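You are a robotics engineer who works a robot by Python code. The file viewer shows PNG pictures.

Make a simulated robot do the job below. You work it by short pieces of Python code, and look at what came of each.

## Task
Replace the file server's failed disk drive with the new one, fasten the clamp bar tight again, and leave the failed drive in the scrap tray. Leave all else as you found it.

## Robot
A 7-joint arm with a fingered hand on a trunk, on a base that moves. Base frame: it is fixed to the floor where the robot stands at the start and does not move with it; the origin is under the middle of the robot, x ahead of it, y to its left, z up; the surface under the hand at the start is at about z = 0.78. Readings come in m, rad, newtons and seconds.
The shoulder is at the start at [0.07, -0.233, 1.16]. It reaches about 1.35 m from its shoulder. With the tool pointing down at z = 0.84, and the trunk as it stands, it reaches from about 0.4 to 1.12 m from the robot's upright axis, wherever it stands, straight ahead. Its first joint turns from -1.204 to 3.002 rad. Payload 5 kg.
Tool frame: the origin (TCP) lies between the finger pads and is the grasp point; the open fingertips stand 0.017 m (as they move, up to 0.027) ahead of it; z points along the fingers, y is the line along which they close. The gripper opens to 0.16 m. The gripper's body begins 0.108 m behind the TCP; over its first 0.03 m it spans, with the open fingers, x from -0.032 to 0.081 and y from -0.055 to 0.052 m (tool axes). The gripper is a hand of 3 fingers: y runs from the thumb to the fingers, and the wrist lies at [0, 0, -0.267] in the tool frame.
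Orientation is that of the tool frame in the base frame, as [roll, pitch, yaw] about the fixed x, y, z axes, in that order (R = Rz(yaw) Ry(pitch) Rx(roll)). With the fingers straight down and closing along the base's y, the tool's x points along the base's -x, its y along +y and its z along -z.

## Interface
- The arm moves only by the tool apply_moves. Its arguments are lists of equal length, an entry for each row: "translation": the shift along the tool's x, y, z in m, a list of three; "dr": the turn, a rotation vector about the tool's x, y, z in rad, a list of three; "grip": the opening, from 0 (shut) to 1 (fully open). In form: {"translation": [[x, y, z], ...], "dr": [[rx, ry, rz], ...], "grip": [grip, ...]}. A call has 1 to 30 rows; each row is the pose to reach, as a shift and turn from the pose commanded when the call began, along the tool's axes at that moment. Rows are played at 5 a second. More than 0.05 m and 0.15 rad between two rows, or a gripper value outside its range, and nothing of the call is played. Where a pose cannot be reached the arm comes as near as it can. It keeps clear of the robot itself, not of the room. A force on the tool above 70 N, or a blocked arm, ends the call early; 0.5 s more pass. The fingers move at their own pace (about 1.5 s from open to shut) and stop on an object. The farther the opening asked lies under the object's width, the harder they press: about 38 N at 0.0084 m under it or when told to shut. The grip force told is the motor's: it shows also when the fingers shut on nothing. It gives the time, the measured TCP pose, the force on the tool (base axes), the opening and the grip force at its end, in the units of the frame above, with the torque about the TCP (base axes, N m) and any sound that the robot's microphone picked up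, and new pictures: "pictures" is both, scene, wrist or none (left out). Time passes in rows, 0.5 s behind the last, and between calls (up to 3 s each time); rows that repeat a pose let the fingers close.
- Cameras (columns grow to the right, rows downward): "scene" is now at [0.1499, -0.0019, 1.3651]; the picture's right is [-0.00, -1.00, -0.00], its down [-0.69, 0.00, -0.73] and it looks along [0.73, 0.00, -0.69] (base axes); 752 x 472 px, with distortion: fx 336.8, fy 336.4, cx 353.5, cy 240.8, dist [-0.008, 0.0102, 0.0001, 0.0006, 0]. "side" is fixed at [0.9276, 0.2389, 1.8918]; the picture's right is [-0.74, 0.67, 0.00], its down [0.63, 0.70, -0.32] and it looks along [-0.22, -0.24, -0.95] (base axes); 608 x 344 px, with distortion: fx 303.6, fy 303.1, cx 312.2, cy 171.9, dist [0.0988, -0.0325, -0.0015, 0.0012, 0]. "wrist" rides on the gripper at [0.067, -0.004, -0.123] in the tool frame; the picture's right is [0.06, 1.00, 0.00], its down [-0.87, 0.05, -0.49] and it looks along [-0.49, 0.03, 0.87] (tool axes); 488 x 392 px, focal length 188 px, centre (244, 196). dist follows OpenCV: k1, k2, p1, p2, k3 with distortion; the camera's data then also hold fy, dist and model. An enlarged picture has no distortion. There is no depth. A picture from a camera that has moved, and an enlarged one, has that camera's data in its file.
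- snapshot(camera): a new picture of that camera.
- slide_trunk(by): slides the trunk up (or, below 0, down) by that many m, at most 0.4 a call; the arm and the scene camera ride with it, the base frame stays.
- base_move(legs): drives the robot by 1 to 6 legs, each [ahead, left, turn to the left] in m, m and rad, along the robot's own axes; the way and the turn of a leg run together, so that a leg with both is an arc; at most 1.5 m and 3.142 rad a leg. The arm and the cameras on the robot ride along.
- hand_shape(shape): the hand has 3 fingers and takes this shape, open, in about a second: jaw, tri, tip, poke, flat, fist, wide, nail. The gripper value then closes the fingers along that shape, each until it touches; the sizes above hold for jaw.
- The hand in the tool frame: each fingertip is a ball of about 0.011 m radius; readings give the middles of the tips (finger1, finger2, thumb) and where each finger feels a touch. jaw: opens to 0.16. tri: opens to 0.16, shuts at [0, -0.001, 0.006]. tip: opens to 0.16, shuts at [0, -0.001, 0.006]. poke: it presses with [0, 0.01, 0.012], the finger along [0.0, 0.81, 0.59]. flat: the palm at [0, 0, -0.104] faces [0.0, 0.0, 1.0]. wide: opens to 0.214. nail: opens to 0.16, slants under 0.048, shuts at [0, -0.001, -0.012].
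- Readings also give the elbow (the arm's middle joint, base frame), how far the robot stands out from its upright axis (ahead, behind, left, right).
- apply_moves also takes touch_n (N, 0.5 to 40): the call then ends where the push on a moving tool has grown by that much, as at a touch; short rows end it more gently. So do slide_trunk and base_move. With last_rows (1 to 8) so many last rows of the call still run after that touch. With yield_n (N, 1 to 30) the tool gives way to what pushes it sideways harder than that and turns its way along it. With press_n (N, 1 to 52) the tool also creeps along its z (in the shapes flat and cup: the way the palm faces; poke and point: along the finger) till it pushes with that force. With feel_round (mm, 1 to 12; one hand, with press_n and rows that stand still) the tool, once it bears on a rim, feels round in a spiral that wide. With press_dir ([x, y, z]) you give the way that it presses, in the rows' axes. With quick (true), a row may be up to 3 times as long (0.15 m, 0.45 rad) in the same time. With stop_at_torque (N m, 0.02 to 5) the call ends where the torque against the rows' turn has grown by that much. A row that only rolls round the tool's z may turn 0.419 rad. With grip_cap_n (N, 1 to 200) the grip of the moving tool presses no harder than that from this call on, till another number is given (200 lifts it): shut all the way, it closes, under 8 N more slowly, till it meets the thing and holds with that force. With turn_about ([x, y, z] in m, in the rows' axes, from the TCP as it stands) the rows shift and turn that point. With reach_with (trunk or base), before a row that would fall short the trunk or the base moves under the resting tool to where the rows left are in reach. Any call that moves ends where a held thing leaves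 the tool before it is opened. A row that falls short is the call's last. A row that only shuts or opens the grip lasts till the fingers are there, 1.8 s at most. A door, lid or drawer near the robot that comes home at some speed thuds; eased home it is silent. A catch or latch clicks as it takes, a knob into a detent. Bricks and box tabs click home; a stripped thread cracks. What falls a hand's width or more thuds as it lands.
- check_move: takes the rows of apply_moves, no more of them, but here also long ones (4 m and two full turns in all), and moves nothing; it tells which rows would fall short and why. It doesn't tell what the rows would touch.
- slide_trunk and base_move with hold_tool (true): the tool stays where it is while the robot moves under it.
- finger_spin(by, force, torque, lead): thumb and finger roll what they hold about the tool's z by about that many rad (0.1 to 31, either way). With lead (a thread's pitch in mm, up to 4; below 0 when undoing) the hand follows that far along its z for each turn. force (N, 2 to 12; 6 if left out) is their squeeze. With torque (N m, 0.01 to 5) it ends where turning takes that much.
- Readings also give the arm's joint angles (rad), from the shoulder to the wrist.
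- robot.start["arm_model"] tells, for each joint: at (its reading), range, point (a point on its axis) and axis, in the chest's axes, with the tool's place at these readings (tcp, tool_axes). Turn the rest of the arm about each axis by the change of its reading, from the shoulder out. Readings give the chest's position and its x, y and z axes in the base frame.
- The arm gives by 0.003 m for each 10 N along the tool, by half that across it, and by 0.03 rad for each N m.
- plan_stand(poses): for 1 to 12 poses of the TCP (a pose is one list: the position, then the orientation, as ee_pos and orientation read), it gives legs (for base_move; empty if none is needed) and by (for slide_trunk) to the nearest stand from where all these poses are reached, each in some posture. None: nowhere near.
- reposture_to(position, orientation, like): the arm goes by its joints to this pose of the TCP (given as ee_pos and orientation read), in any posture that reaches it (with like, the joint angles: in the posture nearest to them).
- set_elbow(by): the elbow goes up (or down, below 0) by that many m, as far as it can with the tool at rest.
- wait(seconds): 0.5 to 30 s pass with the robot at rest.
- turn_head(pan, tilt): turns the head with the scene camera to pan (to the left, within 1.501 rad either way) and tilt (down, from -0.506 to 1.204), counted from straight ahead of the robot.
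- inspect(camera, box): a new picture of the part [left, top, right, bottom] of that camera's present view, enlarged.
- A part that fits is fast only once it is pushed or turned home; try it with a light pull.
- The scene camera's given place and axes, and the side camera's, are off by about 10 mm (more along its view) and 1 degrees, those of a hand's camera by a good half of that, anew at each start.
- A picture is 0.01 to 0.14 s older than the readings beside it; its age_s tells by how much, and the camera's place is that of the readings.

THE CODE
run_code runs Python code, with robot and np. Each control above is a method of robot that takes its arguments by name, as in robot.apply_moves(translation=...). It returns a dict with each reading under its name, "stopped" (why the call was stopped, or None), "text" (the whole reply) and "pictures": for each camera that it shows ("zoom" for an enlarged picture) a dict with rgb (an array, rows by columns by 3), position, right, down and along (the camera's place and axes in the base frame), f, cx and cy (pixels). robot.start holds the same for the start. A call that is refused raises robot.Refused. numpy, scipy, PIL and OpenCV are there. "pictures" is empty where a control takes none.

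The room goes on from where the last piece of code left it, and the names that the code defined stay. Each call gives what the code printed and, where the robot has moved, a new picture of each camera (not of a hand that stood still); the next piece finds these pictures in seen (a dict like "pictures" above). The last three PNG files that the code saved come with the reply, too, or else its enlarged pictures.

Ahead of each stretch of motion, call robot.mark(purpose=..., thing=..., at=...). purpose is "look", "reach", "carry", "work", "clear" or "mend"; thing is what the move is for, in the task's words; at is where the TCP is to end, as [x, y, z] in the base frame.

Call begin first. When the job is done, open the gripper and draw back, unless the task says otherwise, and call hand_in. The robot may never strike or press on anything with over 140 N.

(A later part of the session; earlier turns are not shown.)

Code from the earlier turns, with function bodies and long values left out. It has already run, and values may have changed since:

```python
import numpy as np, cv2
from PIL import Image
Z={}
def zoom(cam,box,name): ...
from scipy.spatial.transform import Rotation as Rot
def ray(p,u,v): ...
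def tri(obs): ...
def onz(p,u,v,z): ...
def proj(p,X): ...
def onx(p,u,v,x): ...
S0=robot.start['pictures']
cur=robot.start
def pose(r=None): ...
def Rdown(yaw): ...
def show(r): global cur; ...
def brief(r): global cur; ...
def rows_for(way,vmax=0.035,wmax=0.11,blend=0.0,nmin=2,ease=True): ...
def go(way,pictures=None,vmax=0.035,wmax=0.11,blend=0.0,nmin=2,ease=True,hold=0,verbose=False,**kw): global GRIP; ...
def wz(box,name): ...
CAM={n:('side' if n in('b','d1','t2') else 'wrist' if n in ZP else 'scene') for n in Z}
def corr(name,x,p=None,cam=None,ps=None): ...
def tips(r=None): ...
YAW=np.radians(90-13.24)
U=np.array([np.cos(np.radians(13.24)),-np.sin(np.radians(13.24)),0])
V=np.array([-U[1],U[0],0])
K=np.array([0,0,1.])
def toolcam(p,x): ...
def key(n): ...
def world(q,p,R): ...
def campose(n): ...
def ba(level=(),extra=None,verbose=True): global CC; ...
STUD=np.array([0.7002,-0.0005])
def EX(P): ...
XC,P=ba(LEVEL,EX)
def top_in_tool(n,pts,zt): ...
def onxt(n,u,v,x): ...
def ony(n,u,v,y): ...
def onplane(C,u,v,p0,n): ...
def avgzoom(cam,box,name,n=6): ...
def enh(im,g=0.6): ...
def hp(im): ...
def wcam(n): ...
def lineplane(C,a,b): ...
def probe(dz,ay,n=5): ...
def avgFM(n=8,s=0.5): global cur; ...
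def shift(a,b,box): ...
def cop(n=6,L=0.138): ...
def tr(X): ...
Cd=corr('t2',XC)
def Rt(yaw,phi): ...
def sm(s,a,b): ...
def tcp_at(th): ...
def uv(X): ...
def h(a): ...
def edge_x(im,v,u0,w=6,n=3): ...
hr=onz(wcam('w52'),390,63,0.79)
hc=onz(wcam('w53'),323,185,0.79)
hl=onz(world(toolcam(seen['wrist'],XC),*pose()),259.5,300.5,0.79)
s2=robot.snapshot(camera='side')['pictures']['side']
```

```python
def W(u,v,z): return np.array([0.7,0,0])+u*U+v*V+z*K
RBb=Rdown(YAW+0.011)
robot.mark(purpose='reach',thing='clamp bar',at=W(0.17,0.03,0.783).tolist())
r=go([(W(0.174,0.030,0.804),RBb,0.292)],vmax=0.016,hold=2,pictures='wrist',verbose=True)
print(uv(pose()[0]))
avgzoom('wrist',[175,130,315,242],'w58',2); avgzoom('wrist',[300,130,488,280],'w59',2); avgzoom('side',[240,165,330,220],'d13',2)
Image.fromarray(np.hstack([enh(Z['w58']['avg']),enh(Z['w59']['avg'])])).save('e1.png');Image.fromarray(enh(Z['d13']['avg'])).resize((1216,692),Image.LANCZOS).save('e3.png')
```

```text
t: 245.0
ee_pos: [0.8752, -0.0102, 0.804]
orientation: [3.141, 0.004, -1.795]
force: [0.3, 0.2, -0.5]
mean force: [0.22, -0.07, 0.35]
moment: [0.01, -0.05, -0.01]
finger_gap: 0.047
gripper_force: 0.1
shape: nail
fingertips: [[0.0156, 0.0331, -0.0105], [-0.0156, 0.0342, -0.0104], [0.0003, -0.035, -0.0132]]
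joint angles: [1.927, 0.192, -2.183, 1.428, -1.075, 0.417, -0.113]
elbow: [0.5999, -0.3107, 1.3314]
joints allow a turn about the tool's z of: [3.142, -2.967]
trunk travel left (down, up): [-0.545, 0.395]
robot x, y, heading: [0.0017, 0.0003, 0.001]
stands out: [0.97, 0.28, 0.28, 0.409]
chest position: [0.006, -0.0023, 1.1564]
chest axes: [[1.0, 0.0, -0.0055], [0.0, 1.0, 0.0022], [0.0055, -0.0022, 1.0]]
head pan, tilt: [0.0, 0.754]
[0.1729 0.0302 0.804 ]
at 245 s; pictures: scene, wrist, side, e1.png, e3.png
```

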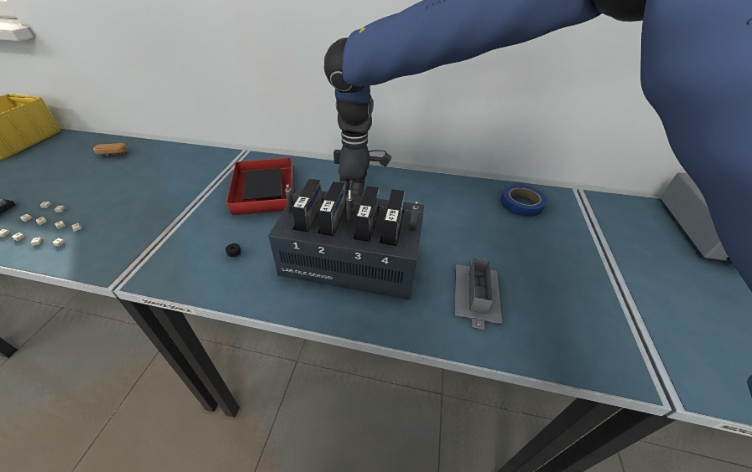

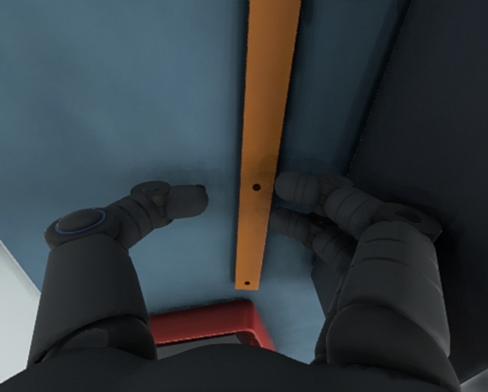

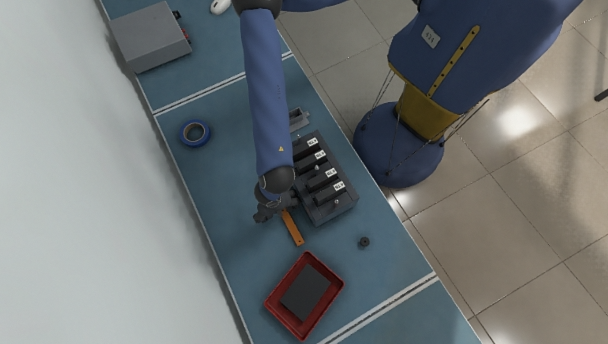

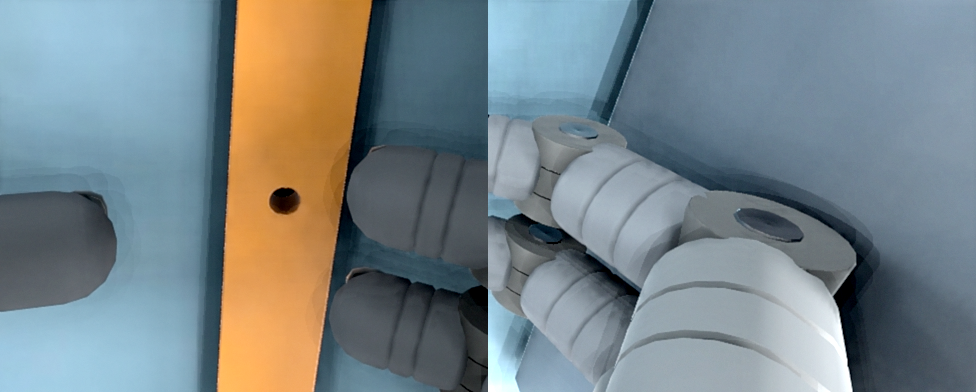

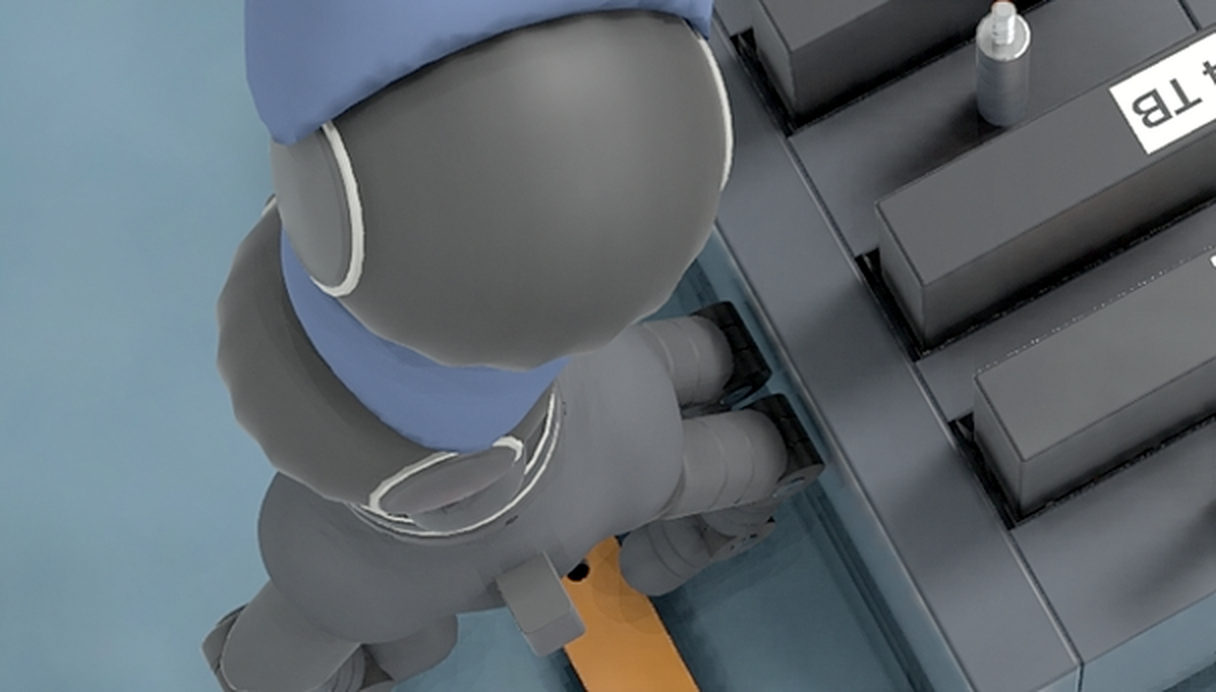

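```python
C=toolcam(Z['w58'],XC); zt=cur['ee_pos'][2]-0.790
print('hole',onz(C,285,201,zt),'edges',onz(C,371,0,zt),onz(C,314,392,zt),onz(C,238,0,zt),onz(C,219,392,zt))
print('tip inner',onz(C,346,200,-0.0105),onz(C,330,315,-0.0105),onz(C,117,245,-0.013))
print('j2',onxt('w59',769-488,224,0.028),onxt('w59',857-488,260,0.0265))
p,R=pose(); print('server base in tool',onz(toolcam(Z['w59'],XC),653-488,0,p[2]-0.782),onz(toolcam(Z['w59'],XC),612-488,120,p[2]-0.782))
```

```text
hole [-0.0008  0.0129  0.014 ] edges [0.0472 0.0264 0.014 ] [-0.0623  0.0272  0.014 ] [ 0.0454 -0.0013  0.014 ] [-0.0642 -0.0004  0.014 ]
tip inner [ 0.0124  0.0228 -0.0105] [-0.0164  0.0233 -0.0105] [ 0.0002 -0.0234 -0.013 ]
j2 [ 0.028   0.0717 -0.0625] [ 0.0265  0.0814 -0.069 ]
server base in tool [0.05   0.0907 0.022 ] [0.0116 0.0913 0.022 ]
at 245 s; pictures: none, as the robot has not moved
```

```python
tr_=[[-0.0005,0.003,0.003],[-0.0008,0.005,0.006]]+[[-0.0008,0.005,z] for z in np.arange(0.009,0.031,0.002)]
r=show(robot.apply_moves(translation=tr_,dr=[[0,0,0.005]]*len(tr_),grip=[0.292]*len(tr_),touch_n=3,pictures='wrist'))
print(uv(pose()[0])); wz([175,130,315,242],'w60')
```

```text
t: 246.0
ee_pos: [0.8738, -0.0094, 0.8051]
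orientation: [3.137, 0.004, -1.794]
force: [1.6, -0.9, -0.6]
moment: [0.02, 0.07, -0.05]
finger_gap: 0.0469
gripper_force: 0.1
shape: nail
fingertips: [[0.0156, 0.0331, -0.0105], [-0.016, 0.0323, -0.0109], [0.0003, -0.035, -0.0132]]
touch: [-, [-0.0153, 0.0861, -0.0602], -]
joint angles: [1.927, 0.192, -2.182, 1.429, -1.079, 0.419, -0.113]
elbow: [0.5999, -0.3107, 1.3314]
joints allow a turn about the tool's z of: [3.142, -3.142]
trunk travel left (down, up): [-0.546, 0.394]
robot x, y, heading: [0.0017, 0.0003, 0.001]
stands out: [0.969, 0.28, 0.28, 0.41]
chest position: [0.0061, -0.0023, 1.1564]
chest axes: [[1.0, 0.0001, -0.0055], [0.0, 1.0, 0.0022], [0.0055, -0.0022, 1.0]]
head pan, tilt: [0.0, 0.754]
stopped in row 2: the force on the tool changed by as much as was asked; the commanded pose now lies on the row's line, as far along as the tool got
[0.1713 0.0307 0.8051]
w60 654.8 240.5 230.9 (392, 488, 3)
at 246 s; pictures: scene, wrist, side, w60.png
```

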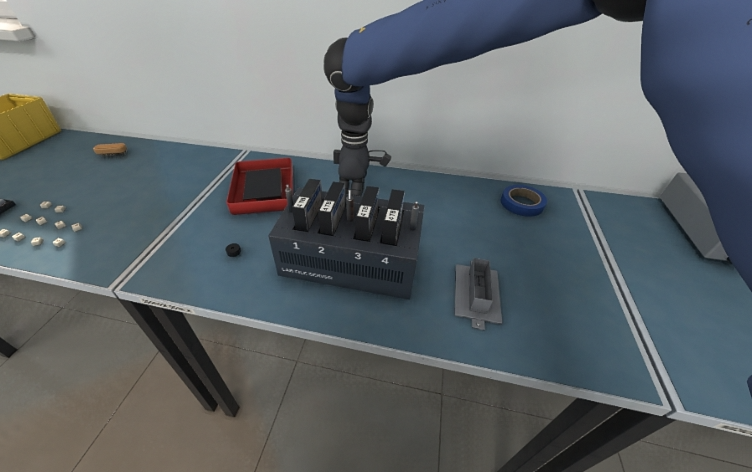

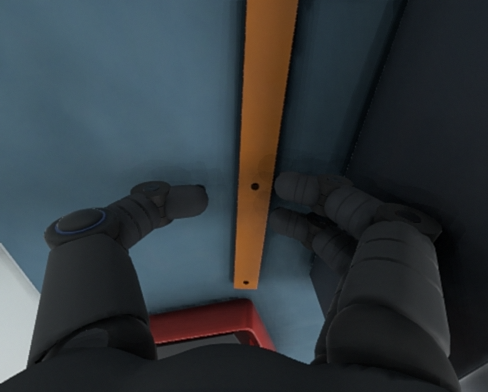

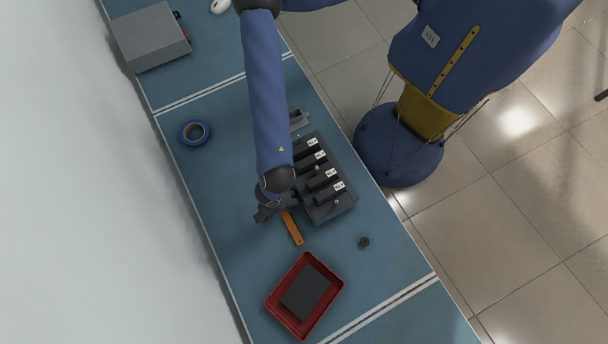

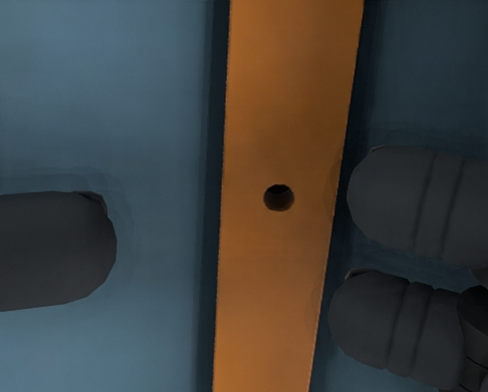

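```python
robot.mark(purpose='mend',thing='clamp bar',at=W(0.205,0.03,0.799).tolist())
p,R=pose()
r=go([(W(0.179,0.030,0.812),RBb,0.30),(W(0.179,0.030,0.812),RBb,0.5)],vmax=0.004,ease=False,hold=2)
print(cur['fingertips'],cur.get('touch'))
if not r['stopped']:
    r=go([(W(0.179,0.030,0.788),RBb,0.5)],vmax=0.003,ease=False,touch_n=2.5,pictures='wrist',verbose=True)
    print(uv(pose()[0]))
```

```text
t 247.2 pos [0.8808, -0.0117, 0.8094] ori [-3.136, -0.003, -1.792] F [-0.1, 0.4, 0.4] M [0.02, 0.0, -0.02] gap 0.0783 gf 0.1 stop None
[[0.0155, 0.0496, 0.0061], [-0.0148, 0.0497, 0.0058], [0.0003, -0.0514, 0.005]] None
t: 249.0
ee_pos: [0.8809, -0.012, 0.7988]
orientation: [-3.138, -0.003, -1.792]
force: [0.2, 0.2, 1.0]
moment: [0.03, 0.04, -0.01]
finger_gap: 0.0795
gripper_force: 0.2
shape: nail
fingertips: [[0.0155, 0.0502, 0.0063], [-0.0155, 0.0502, 0.0067], [0.0, -0.0525, 0.0054]]
touch: [-, [-0.0169, 0.0523, 0.0192], -]
joint angles: [1.918, 0.187, -2.187, 1.41, -1.079, 0.412, -0.126]
elbow: [0.5998, -0.3075, 1.327]
joints allow a turn about the tool's z of: [3.316, -2.967]
trunk travel left (down, up): [-0.546, 0.394]
robot x, y, heading: [0.0017, 0.0003, 0.001]
stands out: [0.974, 0.28, 0.28, 0.407]
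chest position: [0.006, -0.0023, 1.1564]
chest axes: [[1.0, 0.0, -0.0054], [0.0, 1.0, 0.0022], [0.0054, -0.0022, 1.0]]
head pan, tilt: [0.0, 0.754]
stopped in row 7: the force on the tool changed by as much as was asked; the commanded pose now lies on the row's line, as far along as the tool got
[0.1788 0.0298 0.7988]
at 249 s; pictures: scene, wrist, side
```

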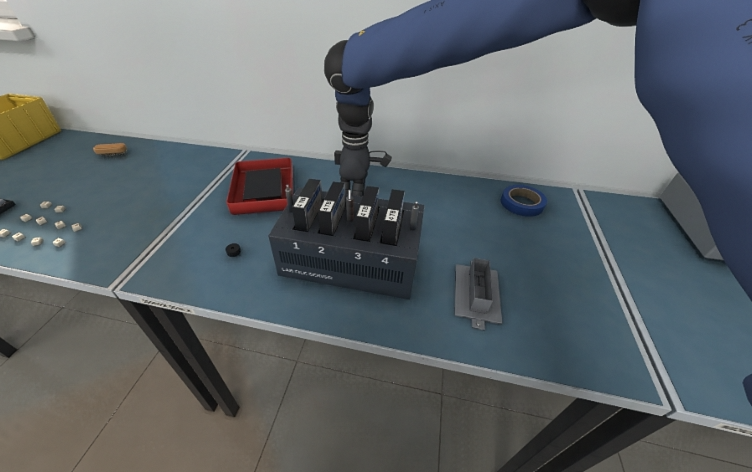

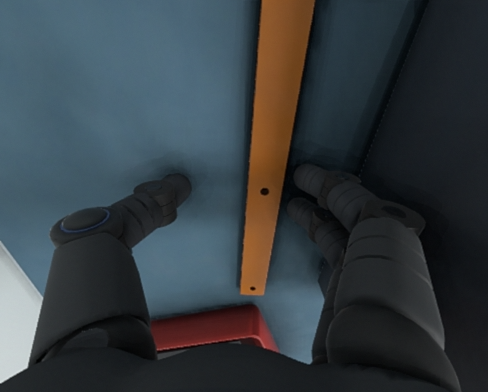

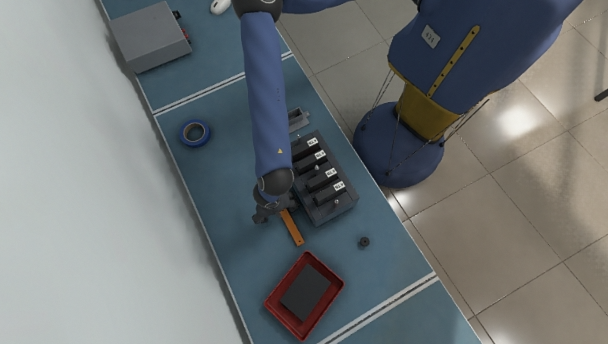

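```python
r=go([(W(0.1795,0.030,0.7996),RBb,0.49),(W(0.196,0.030,0.7996),RBb,0.37)],vmax=0.003,ease=False,touch_n=8,hold=1,pictures='wrist',verbose=True)
print(uv(pose()[0])); wz([175,130,315,242],'w61'); wz([200,235,300,315],'w62')
```

```text
t: 250.9
ee_pos: [0.8982, -0.0164, 0.799]
orientation: [3.136, -0.002, -1.787]
force: [-0.1, 0.4, 0.9]
moment: [-0.02, 0.01, 0.04]
finger_gap: 0.0666
gripper_force: 1.7
shape: nail
fingertips: [[0.0154, 0.039, 0.0017], [-0.0155, 0.0388, 0.0028], [0.0007, -0.0389, -0.0002]]
joint angles: [1.909, 0.173, -2.199, 1.353, -1.084, 0.443, -0.171]
elbow: [0.6041, -0.2985, 1.3194]
joints allow a turn about the tool's z of: [3.316, -2.967]
trunk travel left (down, up): [-0.546, 0.394]
robot x, y, heading: [0.0017, 0.0003, 0.001]
stands out: [0.99, 0.28, 0.28, 0.4]
chest position: [0.0062, -0.0023, 1.1564]
chest axes: [[1.0, 0.0, -0.0056], [0.0, 1.0, 0.0021], [0.0056, -0.0021, 1.0]]
head pan, tilt: [0.0, 0.754]
[0.1967 0.0294 0.799 ]
w61 654.8 240.5 230.9 (392, 488, 3)
w62 916.7 214.7 -189.5 (392, 488, 3)
at 251 s; pictures: scene, wrist, side, w61.png, w62.png
```

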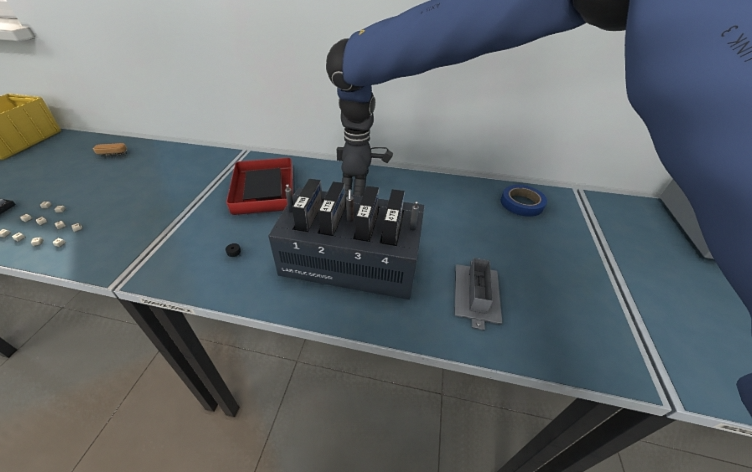

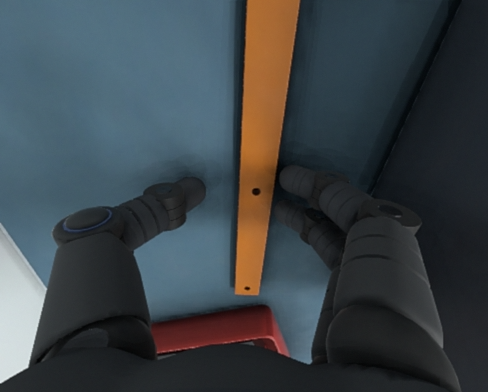

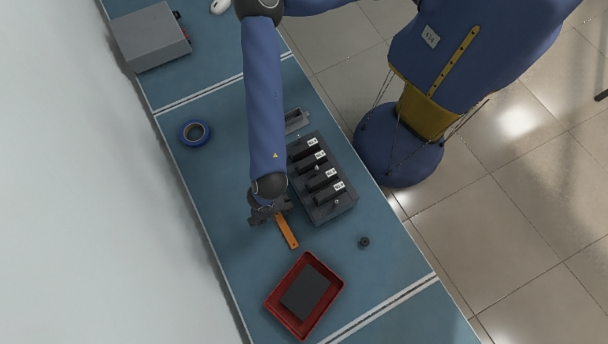

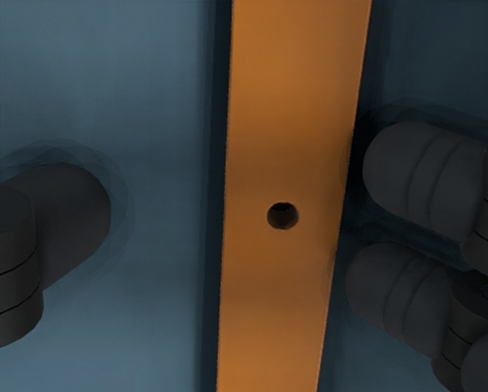

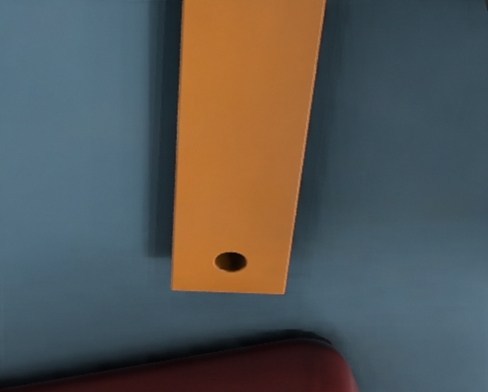

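```python
zt=cur['ee_pos'][2]-0.790
hc=onz(toolcam(Z['w61'],XC),283,215.5,zt); hl=onz(toolcam(Z['w62'],XC),230.5,261.5,zt); ang=np.arctan2(hc[1]-hl[1],hc[0]-hl[0]); print(hc,hl,ang)
p,R=pose(); print(uv(p+R@hc))
robot.mark(purpose='reach',thing='clamp bar',at=(p+R@hc-0.008*K).tolist())
Rg=R@Rot.from_euler('z',ang).as_matrix(); yawg=np.arctan2(-Rg[1,0],-Rg[0,0]); Rg=Rdown(yawg); print(np.degrees(yawg))
c=p+R@(hc+[0.0005,-0.0005,0])
r=go([(np.array([c[0],c[1],0.798]),Rg,0.33),(np.array([c[0],c[1],0.794]),Rg,0.265),(np.array([c[0],c[1],0.774]),Rg,0.265)],vmax=0.003,ease=False,touch_n=3,pictures='wrist',verbose=True)
print(uv(pose()[0])); wz([175,140,315,252],'w63')
```

```text
[-0.0022  0.0123  0.009 ] [-0.1306  0.0138  0.009 ] -0.01120294258109057
[0.1843 0.0315 0.7901]
78.2543145039112
t: 254.3
ee_pos: [0.8894, -0.0132, 0.7774]
orientation: [-3.14, 0.0, -1.78]
force: [-1.4, -0.7, 1.8]
moment: [0.0, 0.07, 0.01]
finger_gap: 0.0418
gripper_force: 0.1
shape: nail
fingertips: [[0.0152, 0.0319, -0.0118], [-0.0151, 0.0317, -0.0124], [-0.0005, -0.0338, -0.0131]]
touch: [[0.0152, 0.0264, -0.0006], [-0.0151, 0.0253, 0.0003], -]
joint angles: [1.888, 0.18, -2.19, 1.384, -1.07, 0.4, -0.154]
elbow: [0.6078, -0.3043, 1.3129]
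joints allow a turn about the tool's z of: [3.316, -2.967]
trunk travel left (down, up): [-0.546, 0.394]
robot x, y, heading: [0.0017, 0.0003, 0.001]
stands out: [0.981, 0.28, 0.28, 0.404]
chest position: [0.0058, -0.0023, 1.1564]
chest axes: [[1.0, 0.0, -0.0053], [0.0, 1.0, 0.0022], [0.0053, -0.0022, 1.0]]
head pan, tilt: [0.0, 0.754]
stopped in row 13: the force on the tool changed by as much as was asked; the commanded pose now lies on the row's line, as far along as the tool got
[0.1874 0.0305 0.7774]
w63 654.8 240.5 196.0 (392, 488, 3)
at 254 s; pictures: scene, wrist, side, w63.png
```

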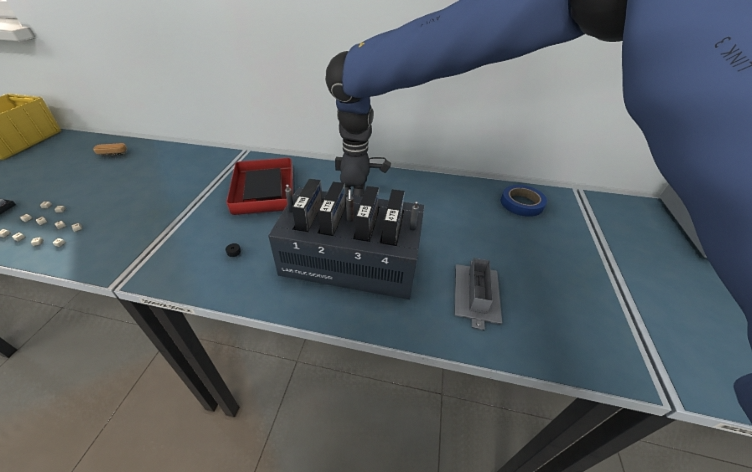

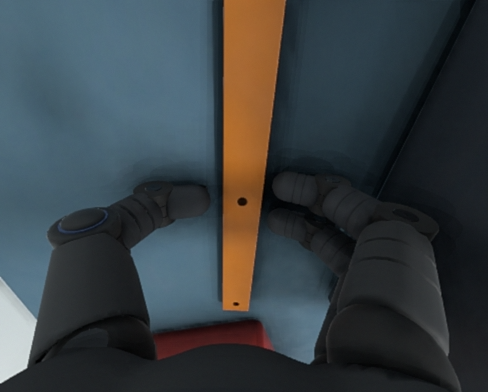

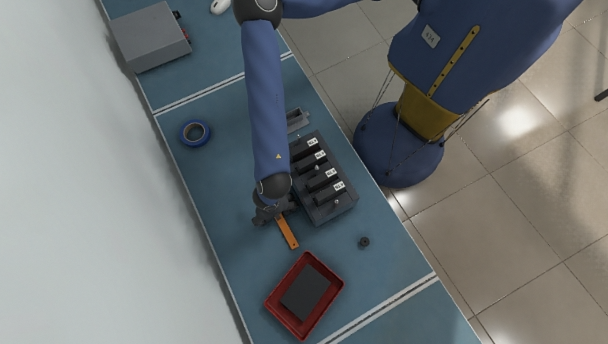

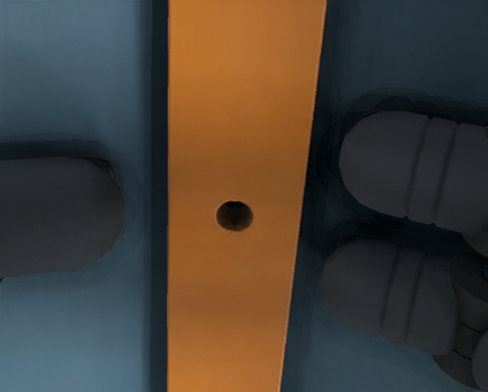

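```python
r=show(robot.apply_moves(translation=[[0,0,0]]*4,dr=[[0,0,0]]*4,grip=[0]*4,grip_cap_n=8,press_n=3,pictures='wrist')); GRIP=0
wz([175,140,315,252],'w64'); wz([190,250,290,330],'w65')
```

```text
t: 256.4
ee_pos: [0.888, -0.0111, 0.7783]
orientation: [-3.138, 0.002, -1.782]
force: [0.0, -0.4, 4.6]
mean force: [-0.24, -0.3, 2.65]
moment: [-0.03, 0.03, -0.01]
finger_gap: 0.0239
gripper_force: 7.8
shape: nail
fingertips: [[0.0158, 0.0213, -0.0121], [-0.015, 0.021, -0.0117], [-0.0003, -0.0248, -0.0144]]
touch: [[0.0141, 0.0155, -0.0086], [-0.016, 0.0155, -0.0092], [0.0001, -0.016, -0.0116]]
joint angles: [1.887, 0.182, -2.19, 1.384, -1.068, 0.396, -0.152]
elbow: [0.6074, -0.3064, 1.3062]
joints allow a turn about the tool's z of: [3.316, -2.967]
trunk travel left (down, up): [-0.546, 0.394]
robot x, y, heading: [0.0017, 0.0003, 0.001]
stands out: [0.978, 0.28, 0.28, 0.405]
chest position: [0.0057, -0.0023, 1.1564]
chest axes: [[1.0, 0.0, -0.0052], [0.0001, 1.0, 0.0022], [0.0052, -0.0022, 1.0]]
head pan, tilt: [0.0, 0.754]
w64 654.8 240.5 196.0 (392, 488, 3)
w65 916.7 263.5 -262.7 (392, 488, 3)
at 256 s; pictures: scene, wrist, side, w64.png, w65.png
```

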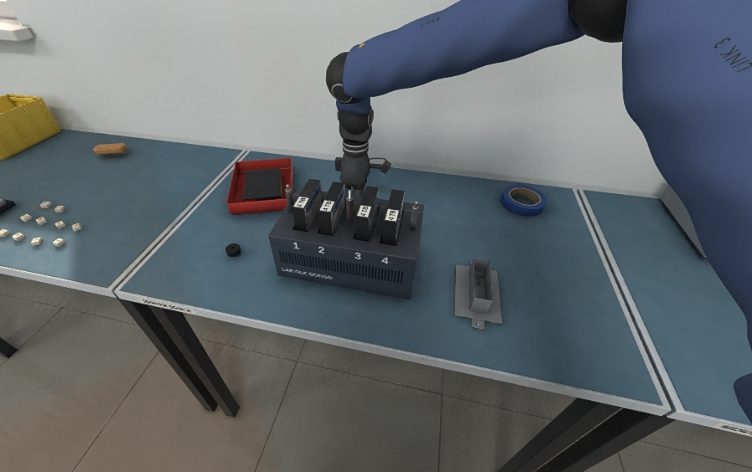

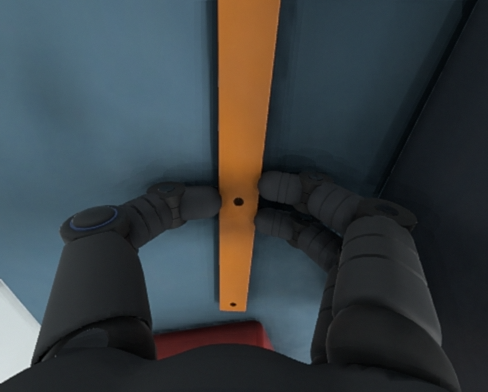

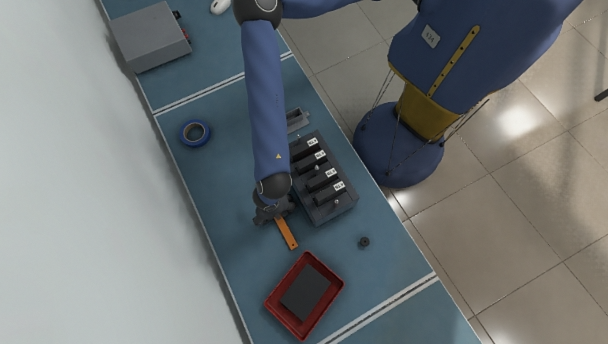

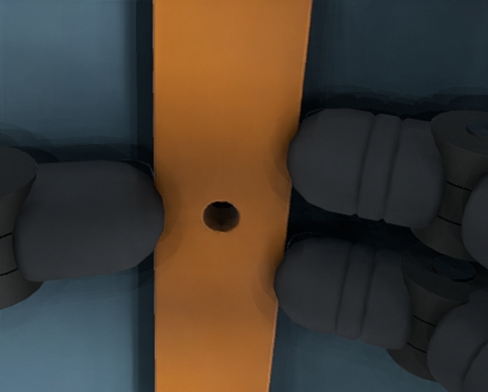

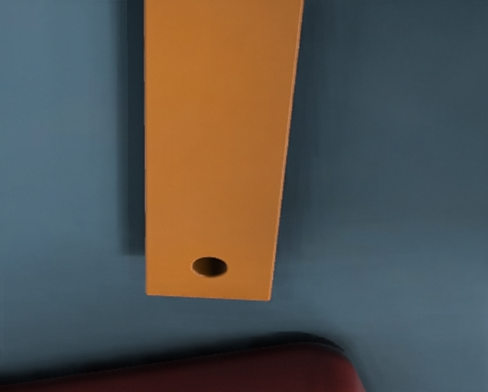

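```python
robot.mark(purpose='carry',thing='clamp bar',at=[STUD[0],STUD[1],0.957])
r=show(robot.apply_moves(translation=[[0,0,-0.008*i] for i in range(1,5)],dr=[[0,0,0]]*4,grip=[0]*4,grip_cap_n=14,pictures='wrist'))
wz([175,140,315,252],'w66'); wz([190,250,290,330],'w67')
print(shift(Z['w64']['rgb'],Z['w66']['rgb'],(195,190,248,243)),shift(Z['w65']['rgb'],Z['w67']['rgb'],(180,245,240,288)))
```

```text
t: 257.7
ee_pos: [0.8874, -0.0122, 0.8103]
orientation: [-3.138, 0.002, -1.782]
force: [0.0, -1.0, -0.9]
moment: [-0.02, -0.01, 0.0]
finger_gap: 0.0204
gripper_force: 14.0
shape: nail
fingertips: [[0.0145, 0.0195, -0.0117], [-0.0148, 0.019, -0.0115], [0.0004, -0.0244, -0.0127]]
touch: [[0.0173, 0.0123, -0.0052], [-0.0142, 0.0117, -0.0047], [0.0002, -0.0167, -0.0036]]
joint angles: [1.922, 0.188, -2.175, 1.395, -1.096, 0.421, -0.157]
elbow: [0.599, -0.306, 1.3279]
joints allow a turn about the tool's z of: [3.316, -2.967]
trunk travel left (down, up): [-0.546, 0.394]
robot x, y, heading: [0.0017, 0.0003, 0.001]
stands out: [0.977, 0.28, 0.28, 0.408]
chest position: [0.0062, -0.0023, 1.1564]
chest axes: [[1.0, 0.0, -0.0056], [0.0, 1.0, 0.0022], [0.0056, -0.0022, 1.0]]
head pan, tilt: [0.0, 0.754]
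w66 654.8 240.5 196.0 (392, 488, 3)
w67 916.7 263.5 -262.7 (392, 488, 3)
(np.float64(-7.15), np.float64(-10.81), 0.94) (np.float64(-3.87), np.int64(-14), 0.479)
at 258 s; pictures: scene, wrist, side, w66.png, w67.png
```

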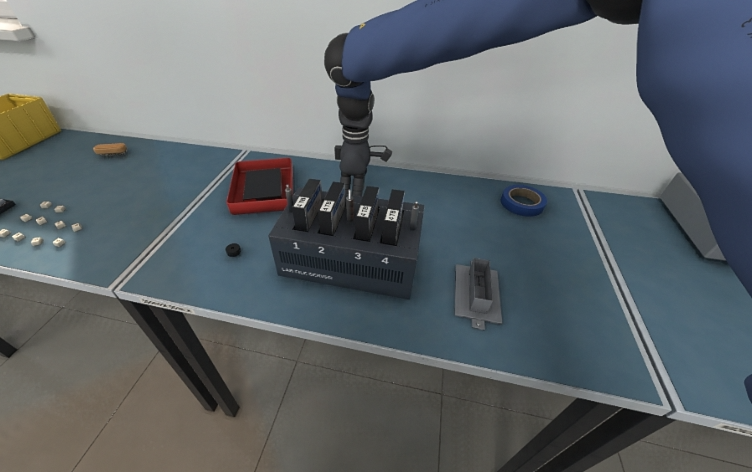

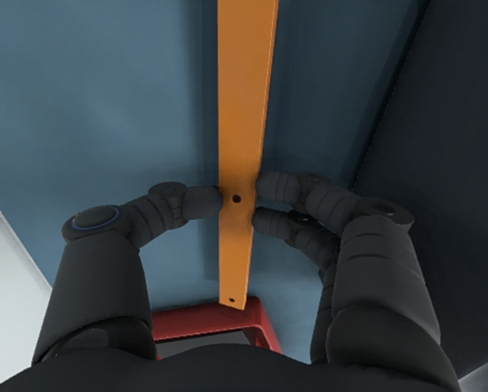

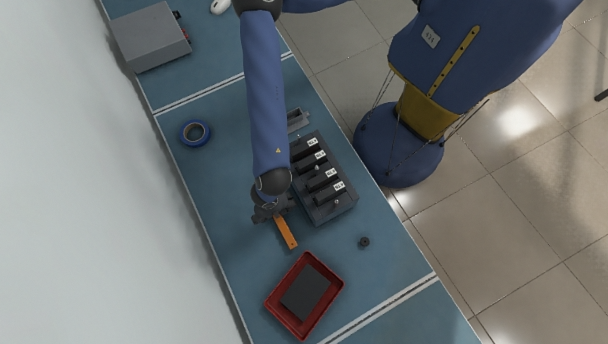

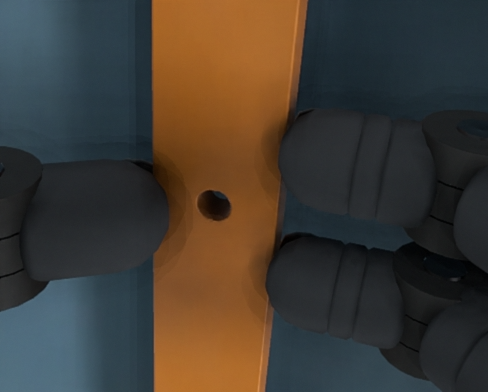

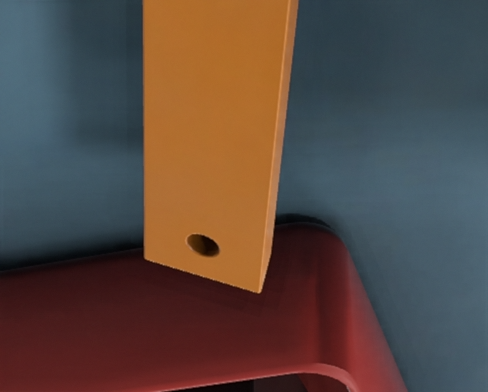

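```python
ztop=cur['ee_pos'][2]
C=toolcam(Z['w65'],XC); a=onz(C,146,294,-0.0112); b=onz(C,270,300,-0.0112); print('before',a,b,np.linalg.norm(a-b), 'hole',onz(toolcam(Z['w64'],XC),221,216,-0.0112))
xe=(a[0]+b[0])/2
A=onxt('w67',145,258,xe); B=onxt('w67',261,293,xe); print('now',A,B,np.linalg.norm(A-B),np.degrees(np.arctan2(A[2]-B[2],B[1]-A[1])))
print('hole',onxt('w66',214,205,onz(toolcam(Z['w64'],XC),221,216,-0.0112)[0]))
avgzoom('wrist',[200,165,280,240],'w68',3); Image.fromarray(enh(Z['w68']['avg'])).resize((976,784),Image.LANCZOS).save('e1.png')
print(shift(Z['w66']['rgb'],wz([175,140,315,252],'w69')['rgb'],(190,180,240,230)))
```

```text
before [-0.1411 -0.0157 -0.0112] [-0.1413  0.0123 -0.0112] 0.02798926050743258 hole [-0.0009 -0.0018 -0.0112]
now [-0.1412 -0.0169 -0.003 ] [-0.1412  0.0102 -0.0098] 0.027999791634698644 14.103440692306325
hole [-0.0009 -0.0035 -0.0068]
w69 654.8 240.5 196.0 (392, 488, 3)
(np.float64(0.0), np.float64(0.0), 0.999)
at 258 s; pictures: e1.png, w69.png
```

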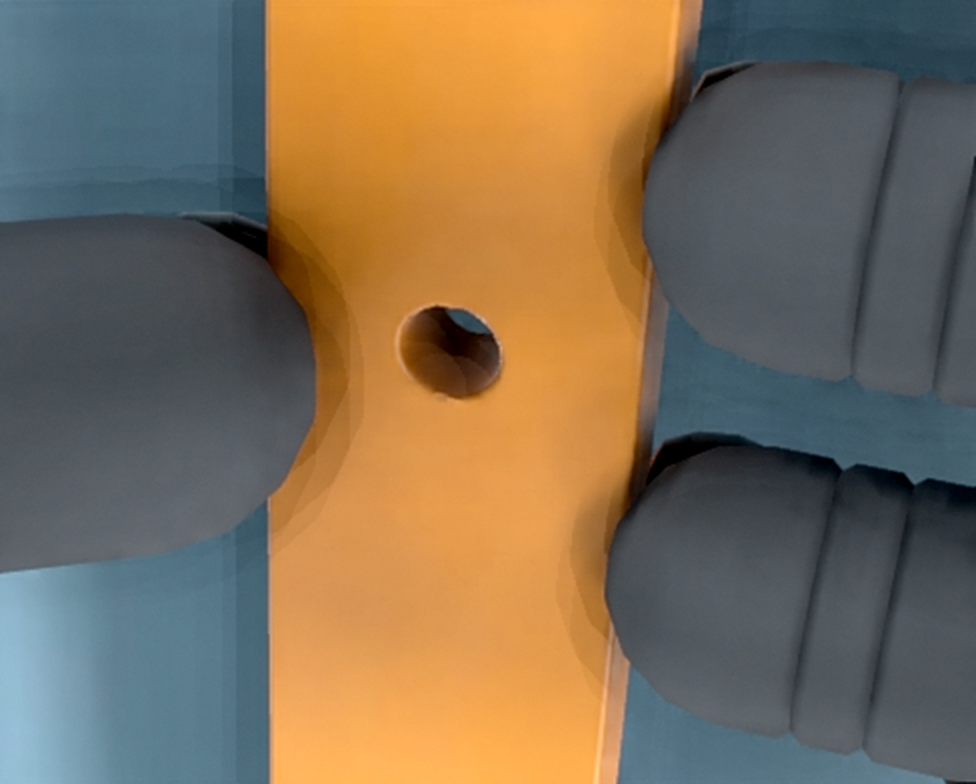

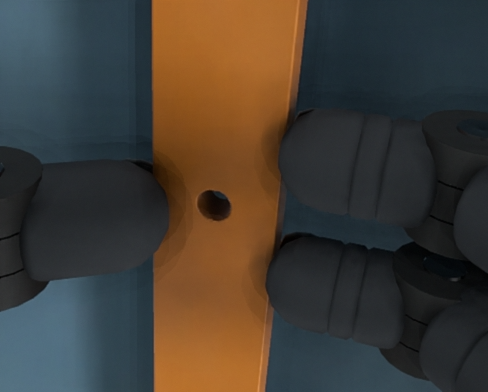

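```python
robot.mark(purpose='mend',thing='clamp bar',at=[0.887,-0.012,0.778])
p,R=pose()
r=go([(np.array([p[0],p[1],0.7835]),R,0)],vmax=0.004,ease=False,touch_n=2.5)
p,R=pose()
# thumb is at -y: a turn about tool +x raises... check sign
Rx=Rot.from_euler('x',-0.04).as_matrix(); print('thumb dz',(R@Rx@[0,-0.024,0])[2]-(R@[0,-0.024,0])[2])
r=brief(robot.apply_moves(translation=[[0,0,0]]*3,dr=[[0,0,0],[-0.02,0,0],[-0.04,0,0]],grip=[0.25]*3)); GRIP=0.25
if not r['stopped']:
    p,R=pose()
    r=go([(np.array([p[0],p[1],0.772]),R,0.25)],vmax=0.0015,ease=False,touch_n=4,pictures='wrist',verbose=True)
    wz([175,140,315,252],'w70'); wz([190,250,290,330],'w71')
```

```text
t 259.8 pos [0.8871, -0.012, 0.7858] ori [-3.138, 0.002, -1.782] F [-0.3, 0.2, 0.0] M [0.02, 0.0, -0.01] gap 0.02 gf 14.1 stop stopped in row 7: the force on the tool changed by as much as was asked; the commanded pose now lies on the row's line, as far along as the tool got
thumb dz -0.0009598048766920562
t 262.4 pos [0.8871, -0.0124, 0.7859] ori [3.103, 0.0, -1.778] F [0.6, 0.1, 0.4] M [0.04, -0.02, -0.01] gap 0.0396 gf 0.0 stop None
t: 264.5
ee_pos: [0.8872, -0.012, 0.7796]
orientation: [3.106, 0.0, -1.777]
force: [0.0, -0.2, 1.9]
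moment: [-0.02, -0.08, 0.0]
finger_gap: 0.0399
gripper_force: 0.1
shape: nail
fingertips: [[0.0153, 0.0303, -0.0124], [-0.0152, 0.0307, -0.0114], [0.0003, -0.0328, -0.0135]]
touch: [-, -, [-0.0004, -0.032, -0.002]]
joint angles: [1.876, 0.176, -2.182, 1.349, -1.094, 0.44, -0.185]
elbow: [0.6097, -0.304, 1.3023]
joints allow a turn about the tool's z of: [3.316, -2.967]
trunk travel left (down, up): [-0.546, 0.394]
robot x, y, heading: [0.0017, 0.0003, 0.001]
stands out: [0.983, 0.28, 0.28, 0.403]
chest position: [0.0059, -0.0023, 1.1564]
chest axes: [[1.0, 0.0, -0.0053], [0.0, 1.0, 0.0022], [0.0053, -0.0022, 1.0]]
head pan, tilt: [0.0, 0.754]
stopped in row 8: the force on the tool changed by as much as was asked; the commanded pose now lies on the row's line, as far along as the tool got
w70 654.8 240.5 196.0 (392, 488, 3)
w71 916.7 263.5 -262.7 (392, 488, 3)
at 264 s; pictures: scene, wrist, side, w70.png, w71.png
```

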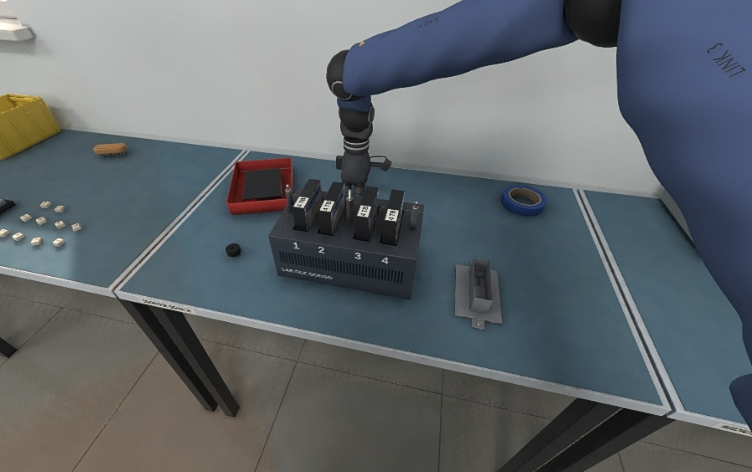

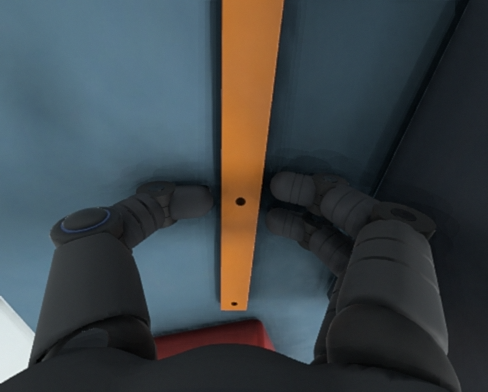

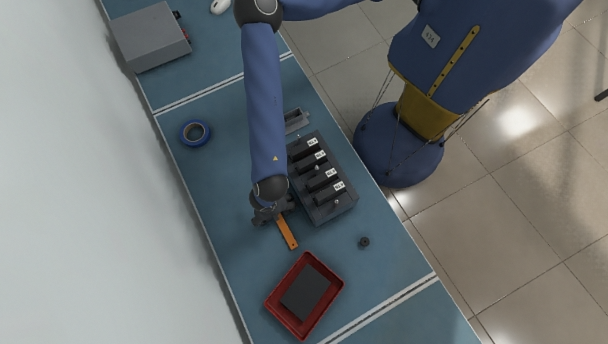

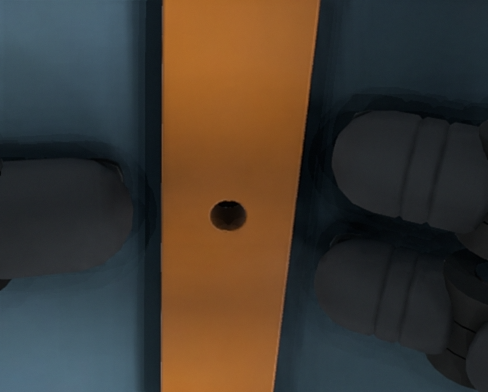

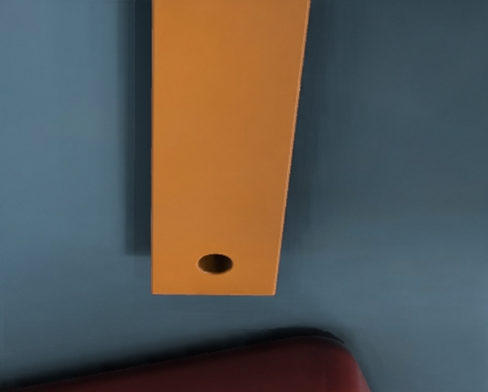

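```python
r=show(robot.apply_moves(translation=[[0,0,0]]*4,dr=[[0,0,0]]*4,grip=[0]*4,grip_cap_n=5,press_n=4,pictures='wrist')); GRIP=0
wz([175,140,315,252],'w72'); wz([190,250,290,330],'w73')
robot.mark(purpose='carry',thing='clamp bar',at=[STUD[0],STUD[1],0.957])
p,R=pose(); up=R.T@K
r=show(robot.apply_moves(translation=[(up*0.007*i).tolist() for i in range(1,5)],dr=[[0,0,0]]*4,grip=[0]*4,pictures='wrist'))
wz([175,140,315,252],'w74'); wz([190,250,290,330],'w75')
Image.fromarray(np.vstack([np.hstack([Z['w72']['rgb'],Z['w74']['rgb']]),np.hstack([Z['w73']['rgb'],Z['w75']['rgb']])])).save('e1.png')
print(shift(Z['w72']['rgb'],Z['w74']['rgb'],(195,190,248,243)),shift(Z['w73']['rgb'],Z['w75']['rgb'],(180,245,240,288)))
```

```text
t: 266.8
ee_pos: [0.8861, -0.0126, 0.7778]
orientation: [3.106, 0.001, -1.778]
force: [-0.5, -1.1, 3.6]
mean force: [-0.65, -0.56, 4.03]
moment: [0.0, -0.05, 0.0]
finger_gap: 0.0246
gripper_force: 4.9
shape: nail
fingertips: [[0.0143, 0.0215, -0.0127], [-0.0149, 0.0211, -0.0123], [-0.0005, -0.025, -0.0144]]
touch: [[0.0154, 0.0129, -0.0107], [-0.0147, 0.0119, -0.0112], [-0.0001, -0.0187, -0.0097]]
joint angles: [1.874, 0.176, -2.182, 1.349, -1.094, 0.44, -0.187]
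elbow: [0.6097, -0.304, 1.3023]
joints allow a turn about the tool's z of: [3.316, -2.967]
trunk travel left (down, up): [-0.546, 0.394]
robot x, y, heading: [0.0017, 0.0003, 0.001]
stands out: [0.98, 0.28, 0.28, 0.403]
chest position: [0.0056, -0.0023, 1.1564]
chest axes: [[1.0, 0.0, -0.0051], [0.0, 1.0, 0.0022], [0.0051, -0.0022, 1.0]]
head pan, tilt: [0.0, 0.754]
w72 654.8 240.5 196.0 (392, 488, 3)
w73 916.7 263.5 -262.7 (392, 488, 3)
t: 268.2
ee_pos: [0.8873, -0.0118, 0.8008]
orientation: [3.104, 0.001, -1.78]
force: [0.1, 0.3, 1.3]
moment: [0.0, 0.03, -0.01]
finger_gap: 0.0112
gripper_force: 0.0
shape: nail
fingertips: [[0.0151, 0.0154, -0.0116], [-0.0153, 0.0136, -0.0119], [-0.0005, -0.0181, -0.0128]]
joint angles: [1.899, 0.18, -2.169, 1.353, -1.117, 0.459, -0.192]
elbow: [0.6039, -0.3049, 1.3162]
joints allow a turn about the tool's z of: [3.316, -2.967]
trunk travel left (down, up): [-0.546, 0.394]
robot x, y, heading: [0.0017, 0.0003, 0.001]
stands out: [0.975, 0.28, 0.28, 0.404]
chest position: [0.0063, -0.0023, 1.1564]
chest axes: [[1.0, 0.0, -0.0057], [0.0, 1.0, 0.0021], [0.0057, -0.0021, 1.0]]
head pan, tilt: [0.0, 0.754]
stopped in row 4: the held thing left the tool; the commanded pose is now the measured one
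w74 654.8 240.5 196.0 (392, 488, 3)
w75 916.7 263.5 -262.7 (392, 488, 3)
(np.int64(-14), np.float64(-2.28), -0.101) (np.int64(-14), np.float64(2.79), 0.441)
at 269 s; pictures: scene, wrist, side, w74.png, w75.png, e1.png
```

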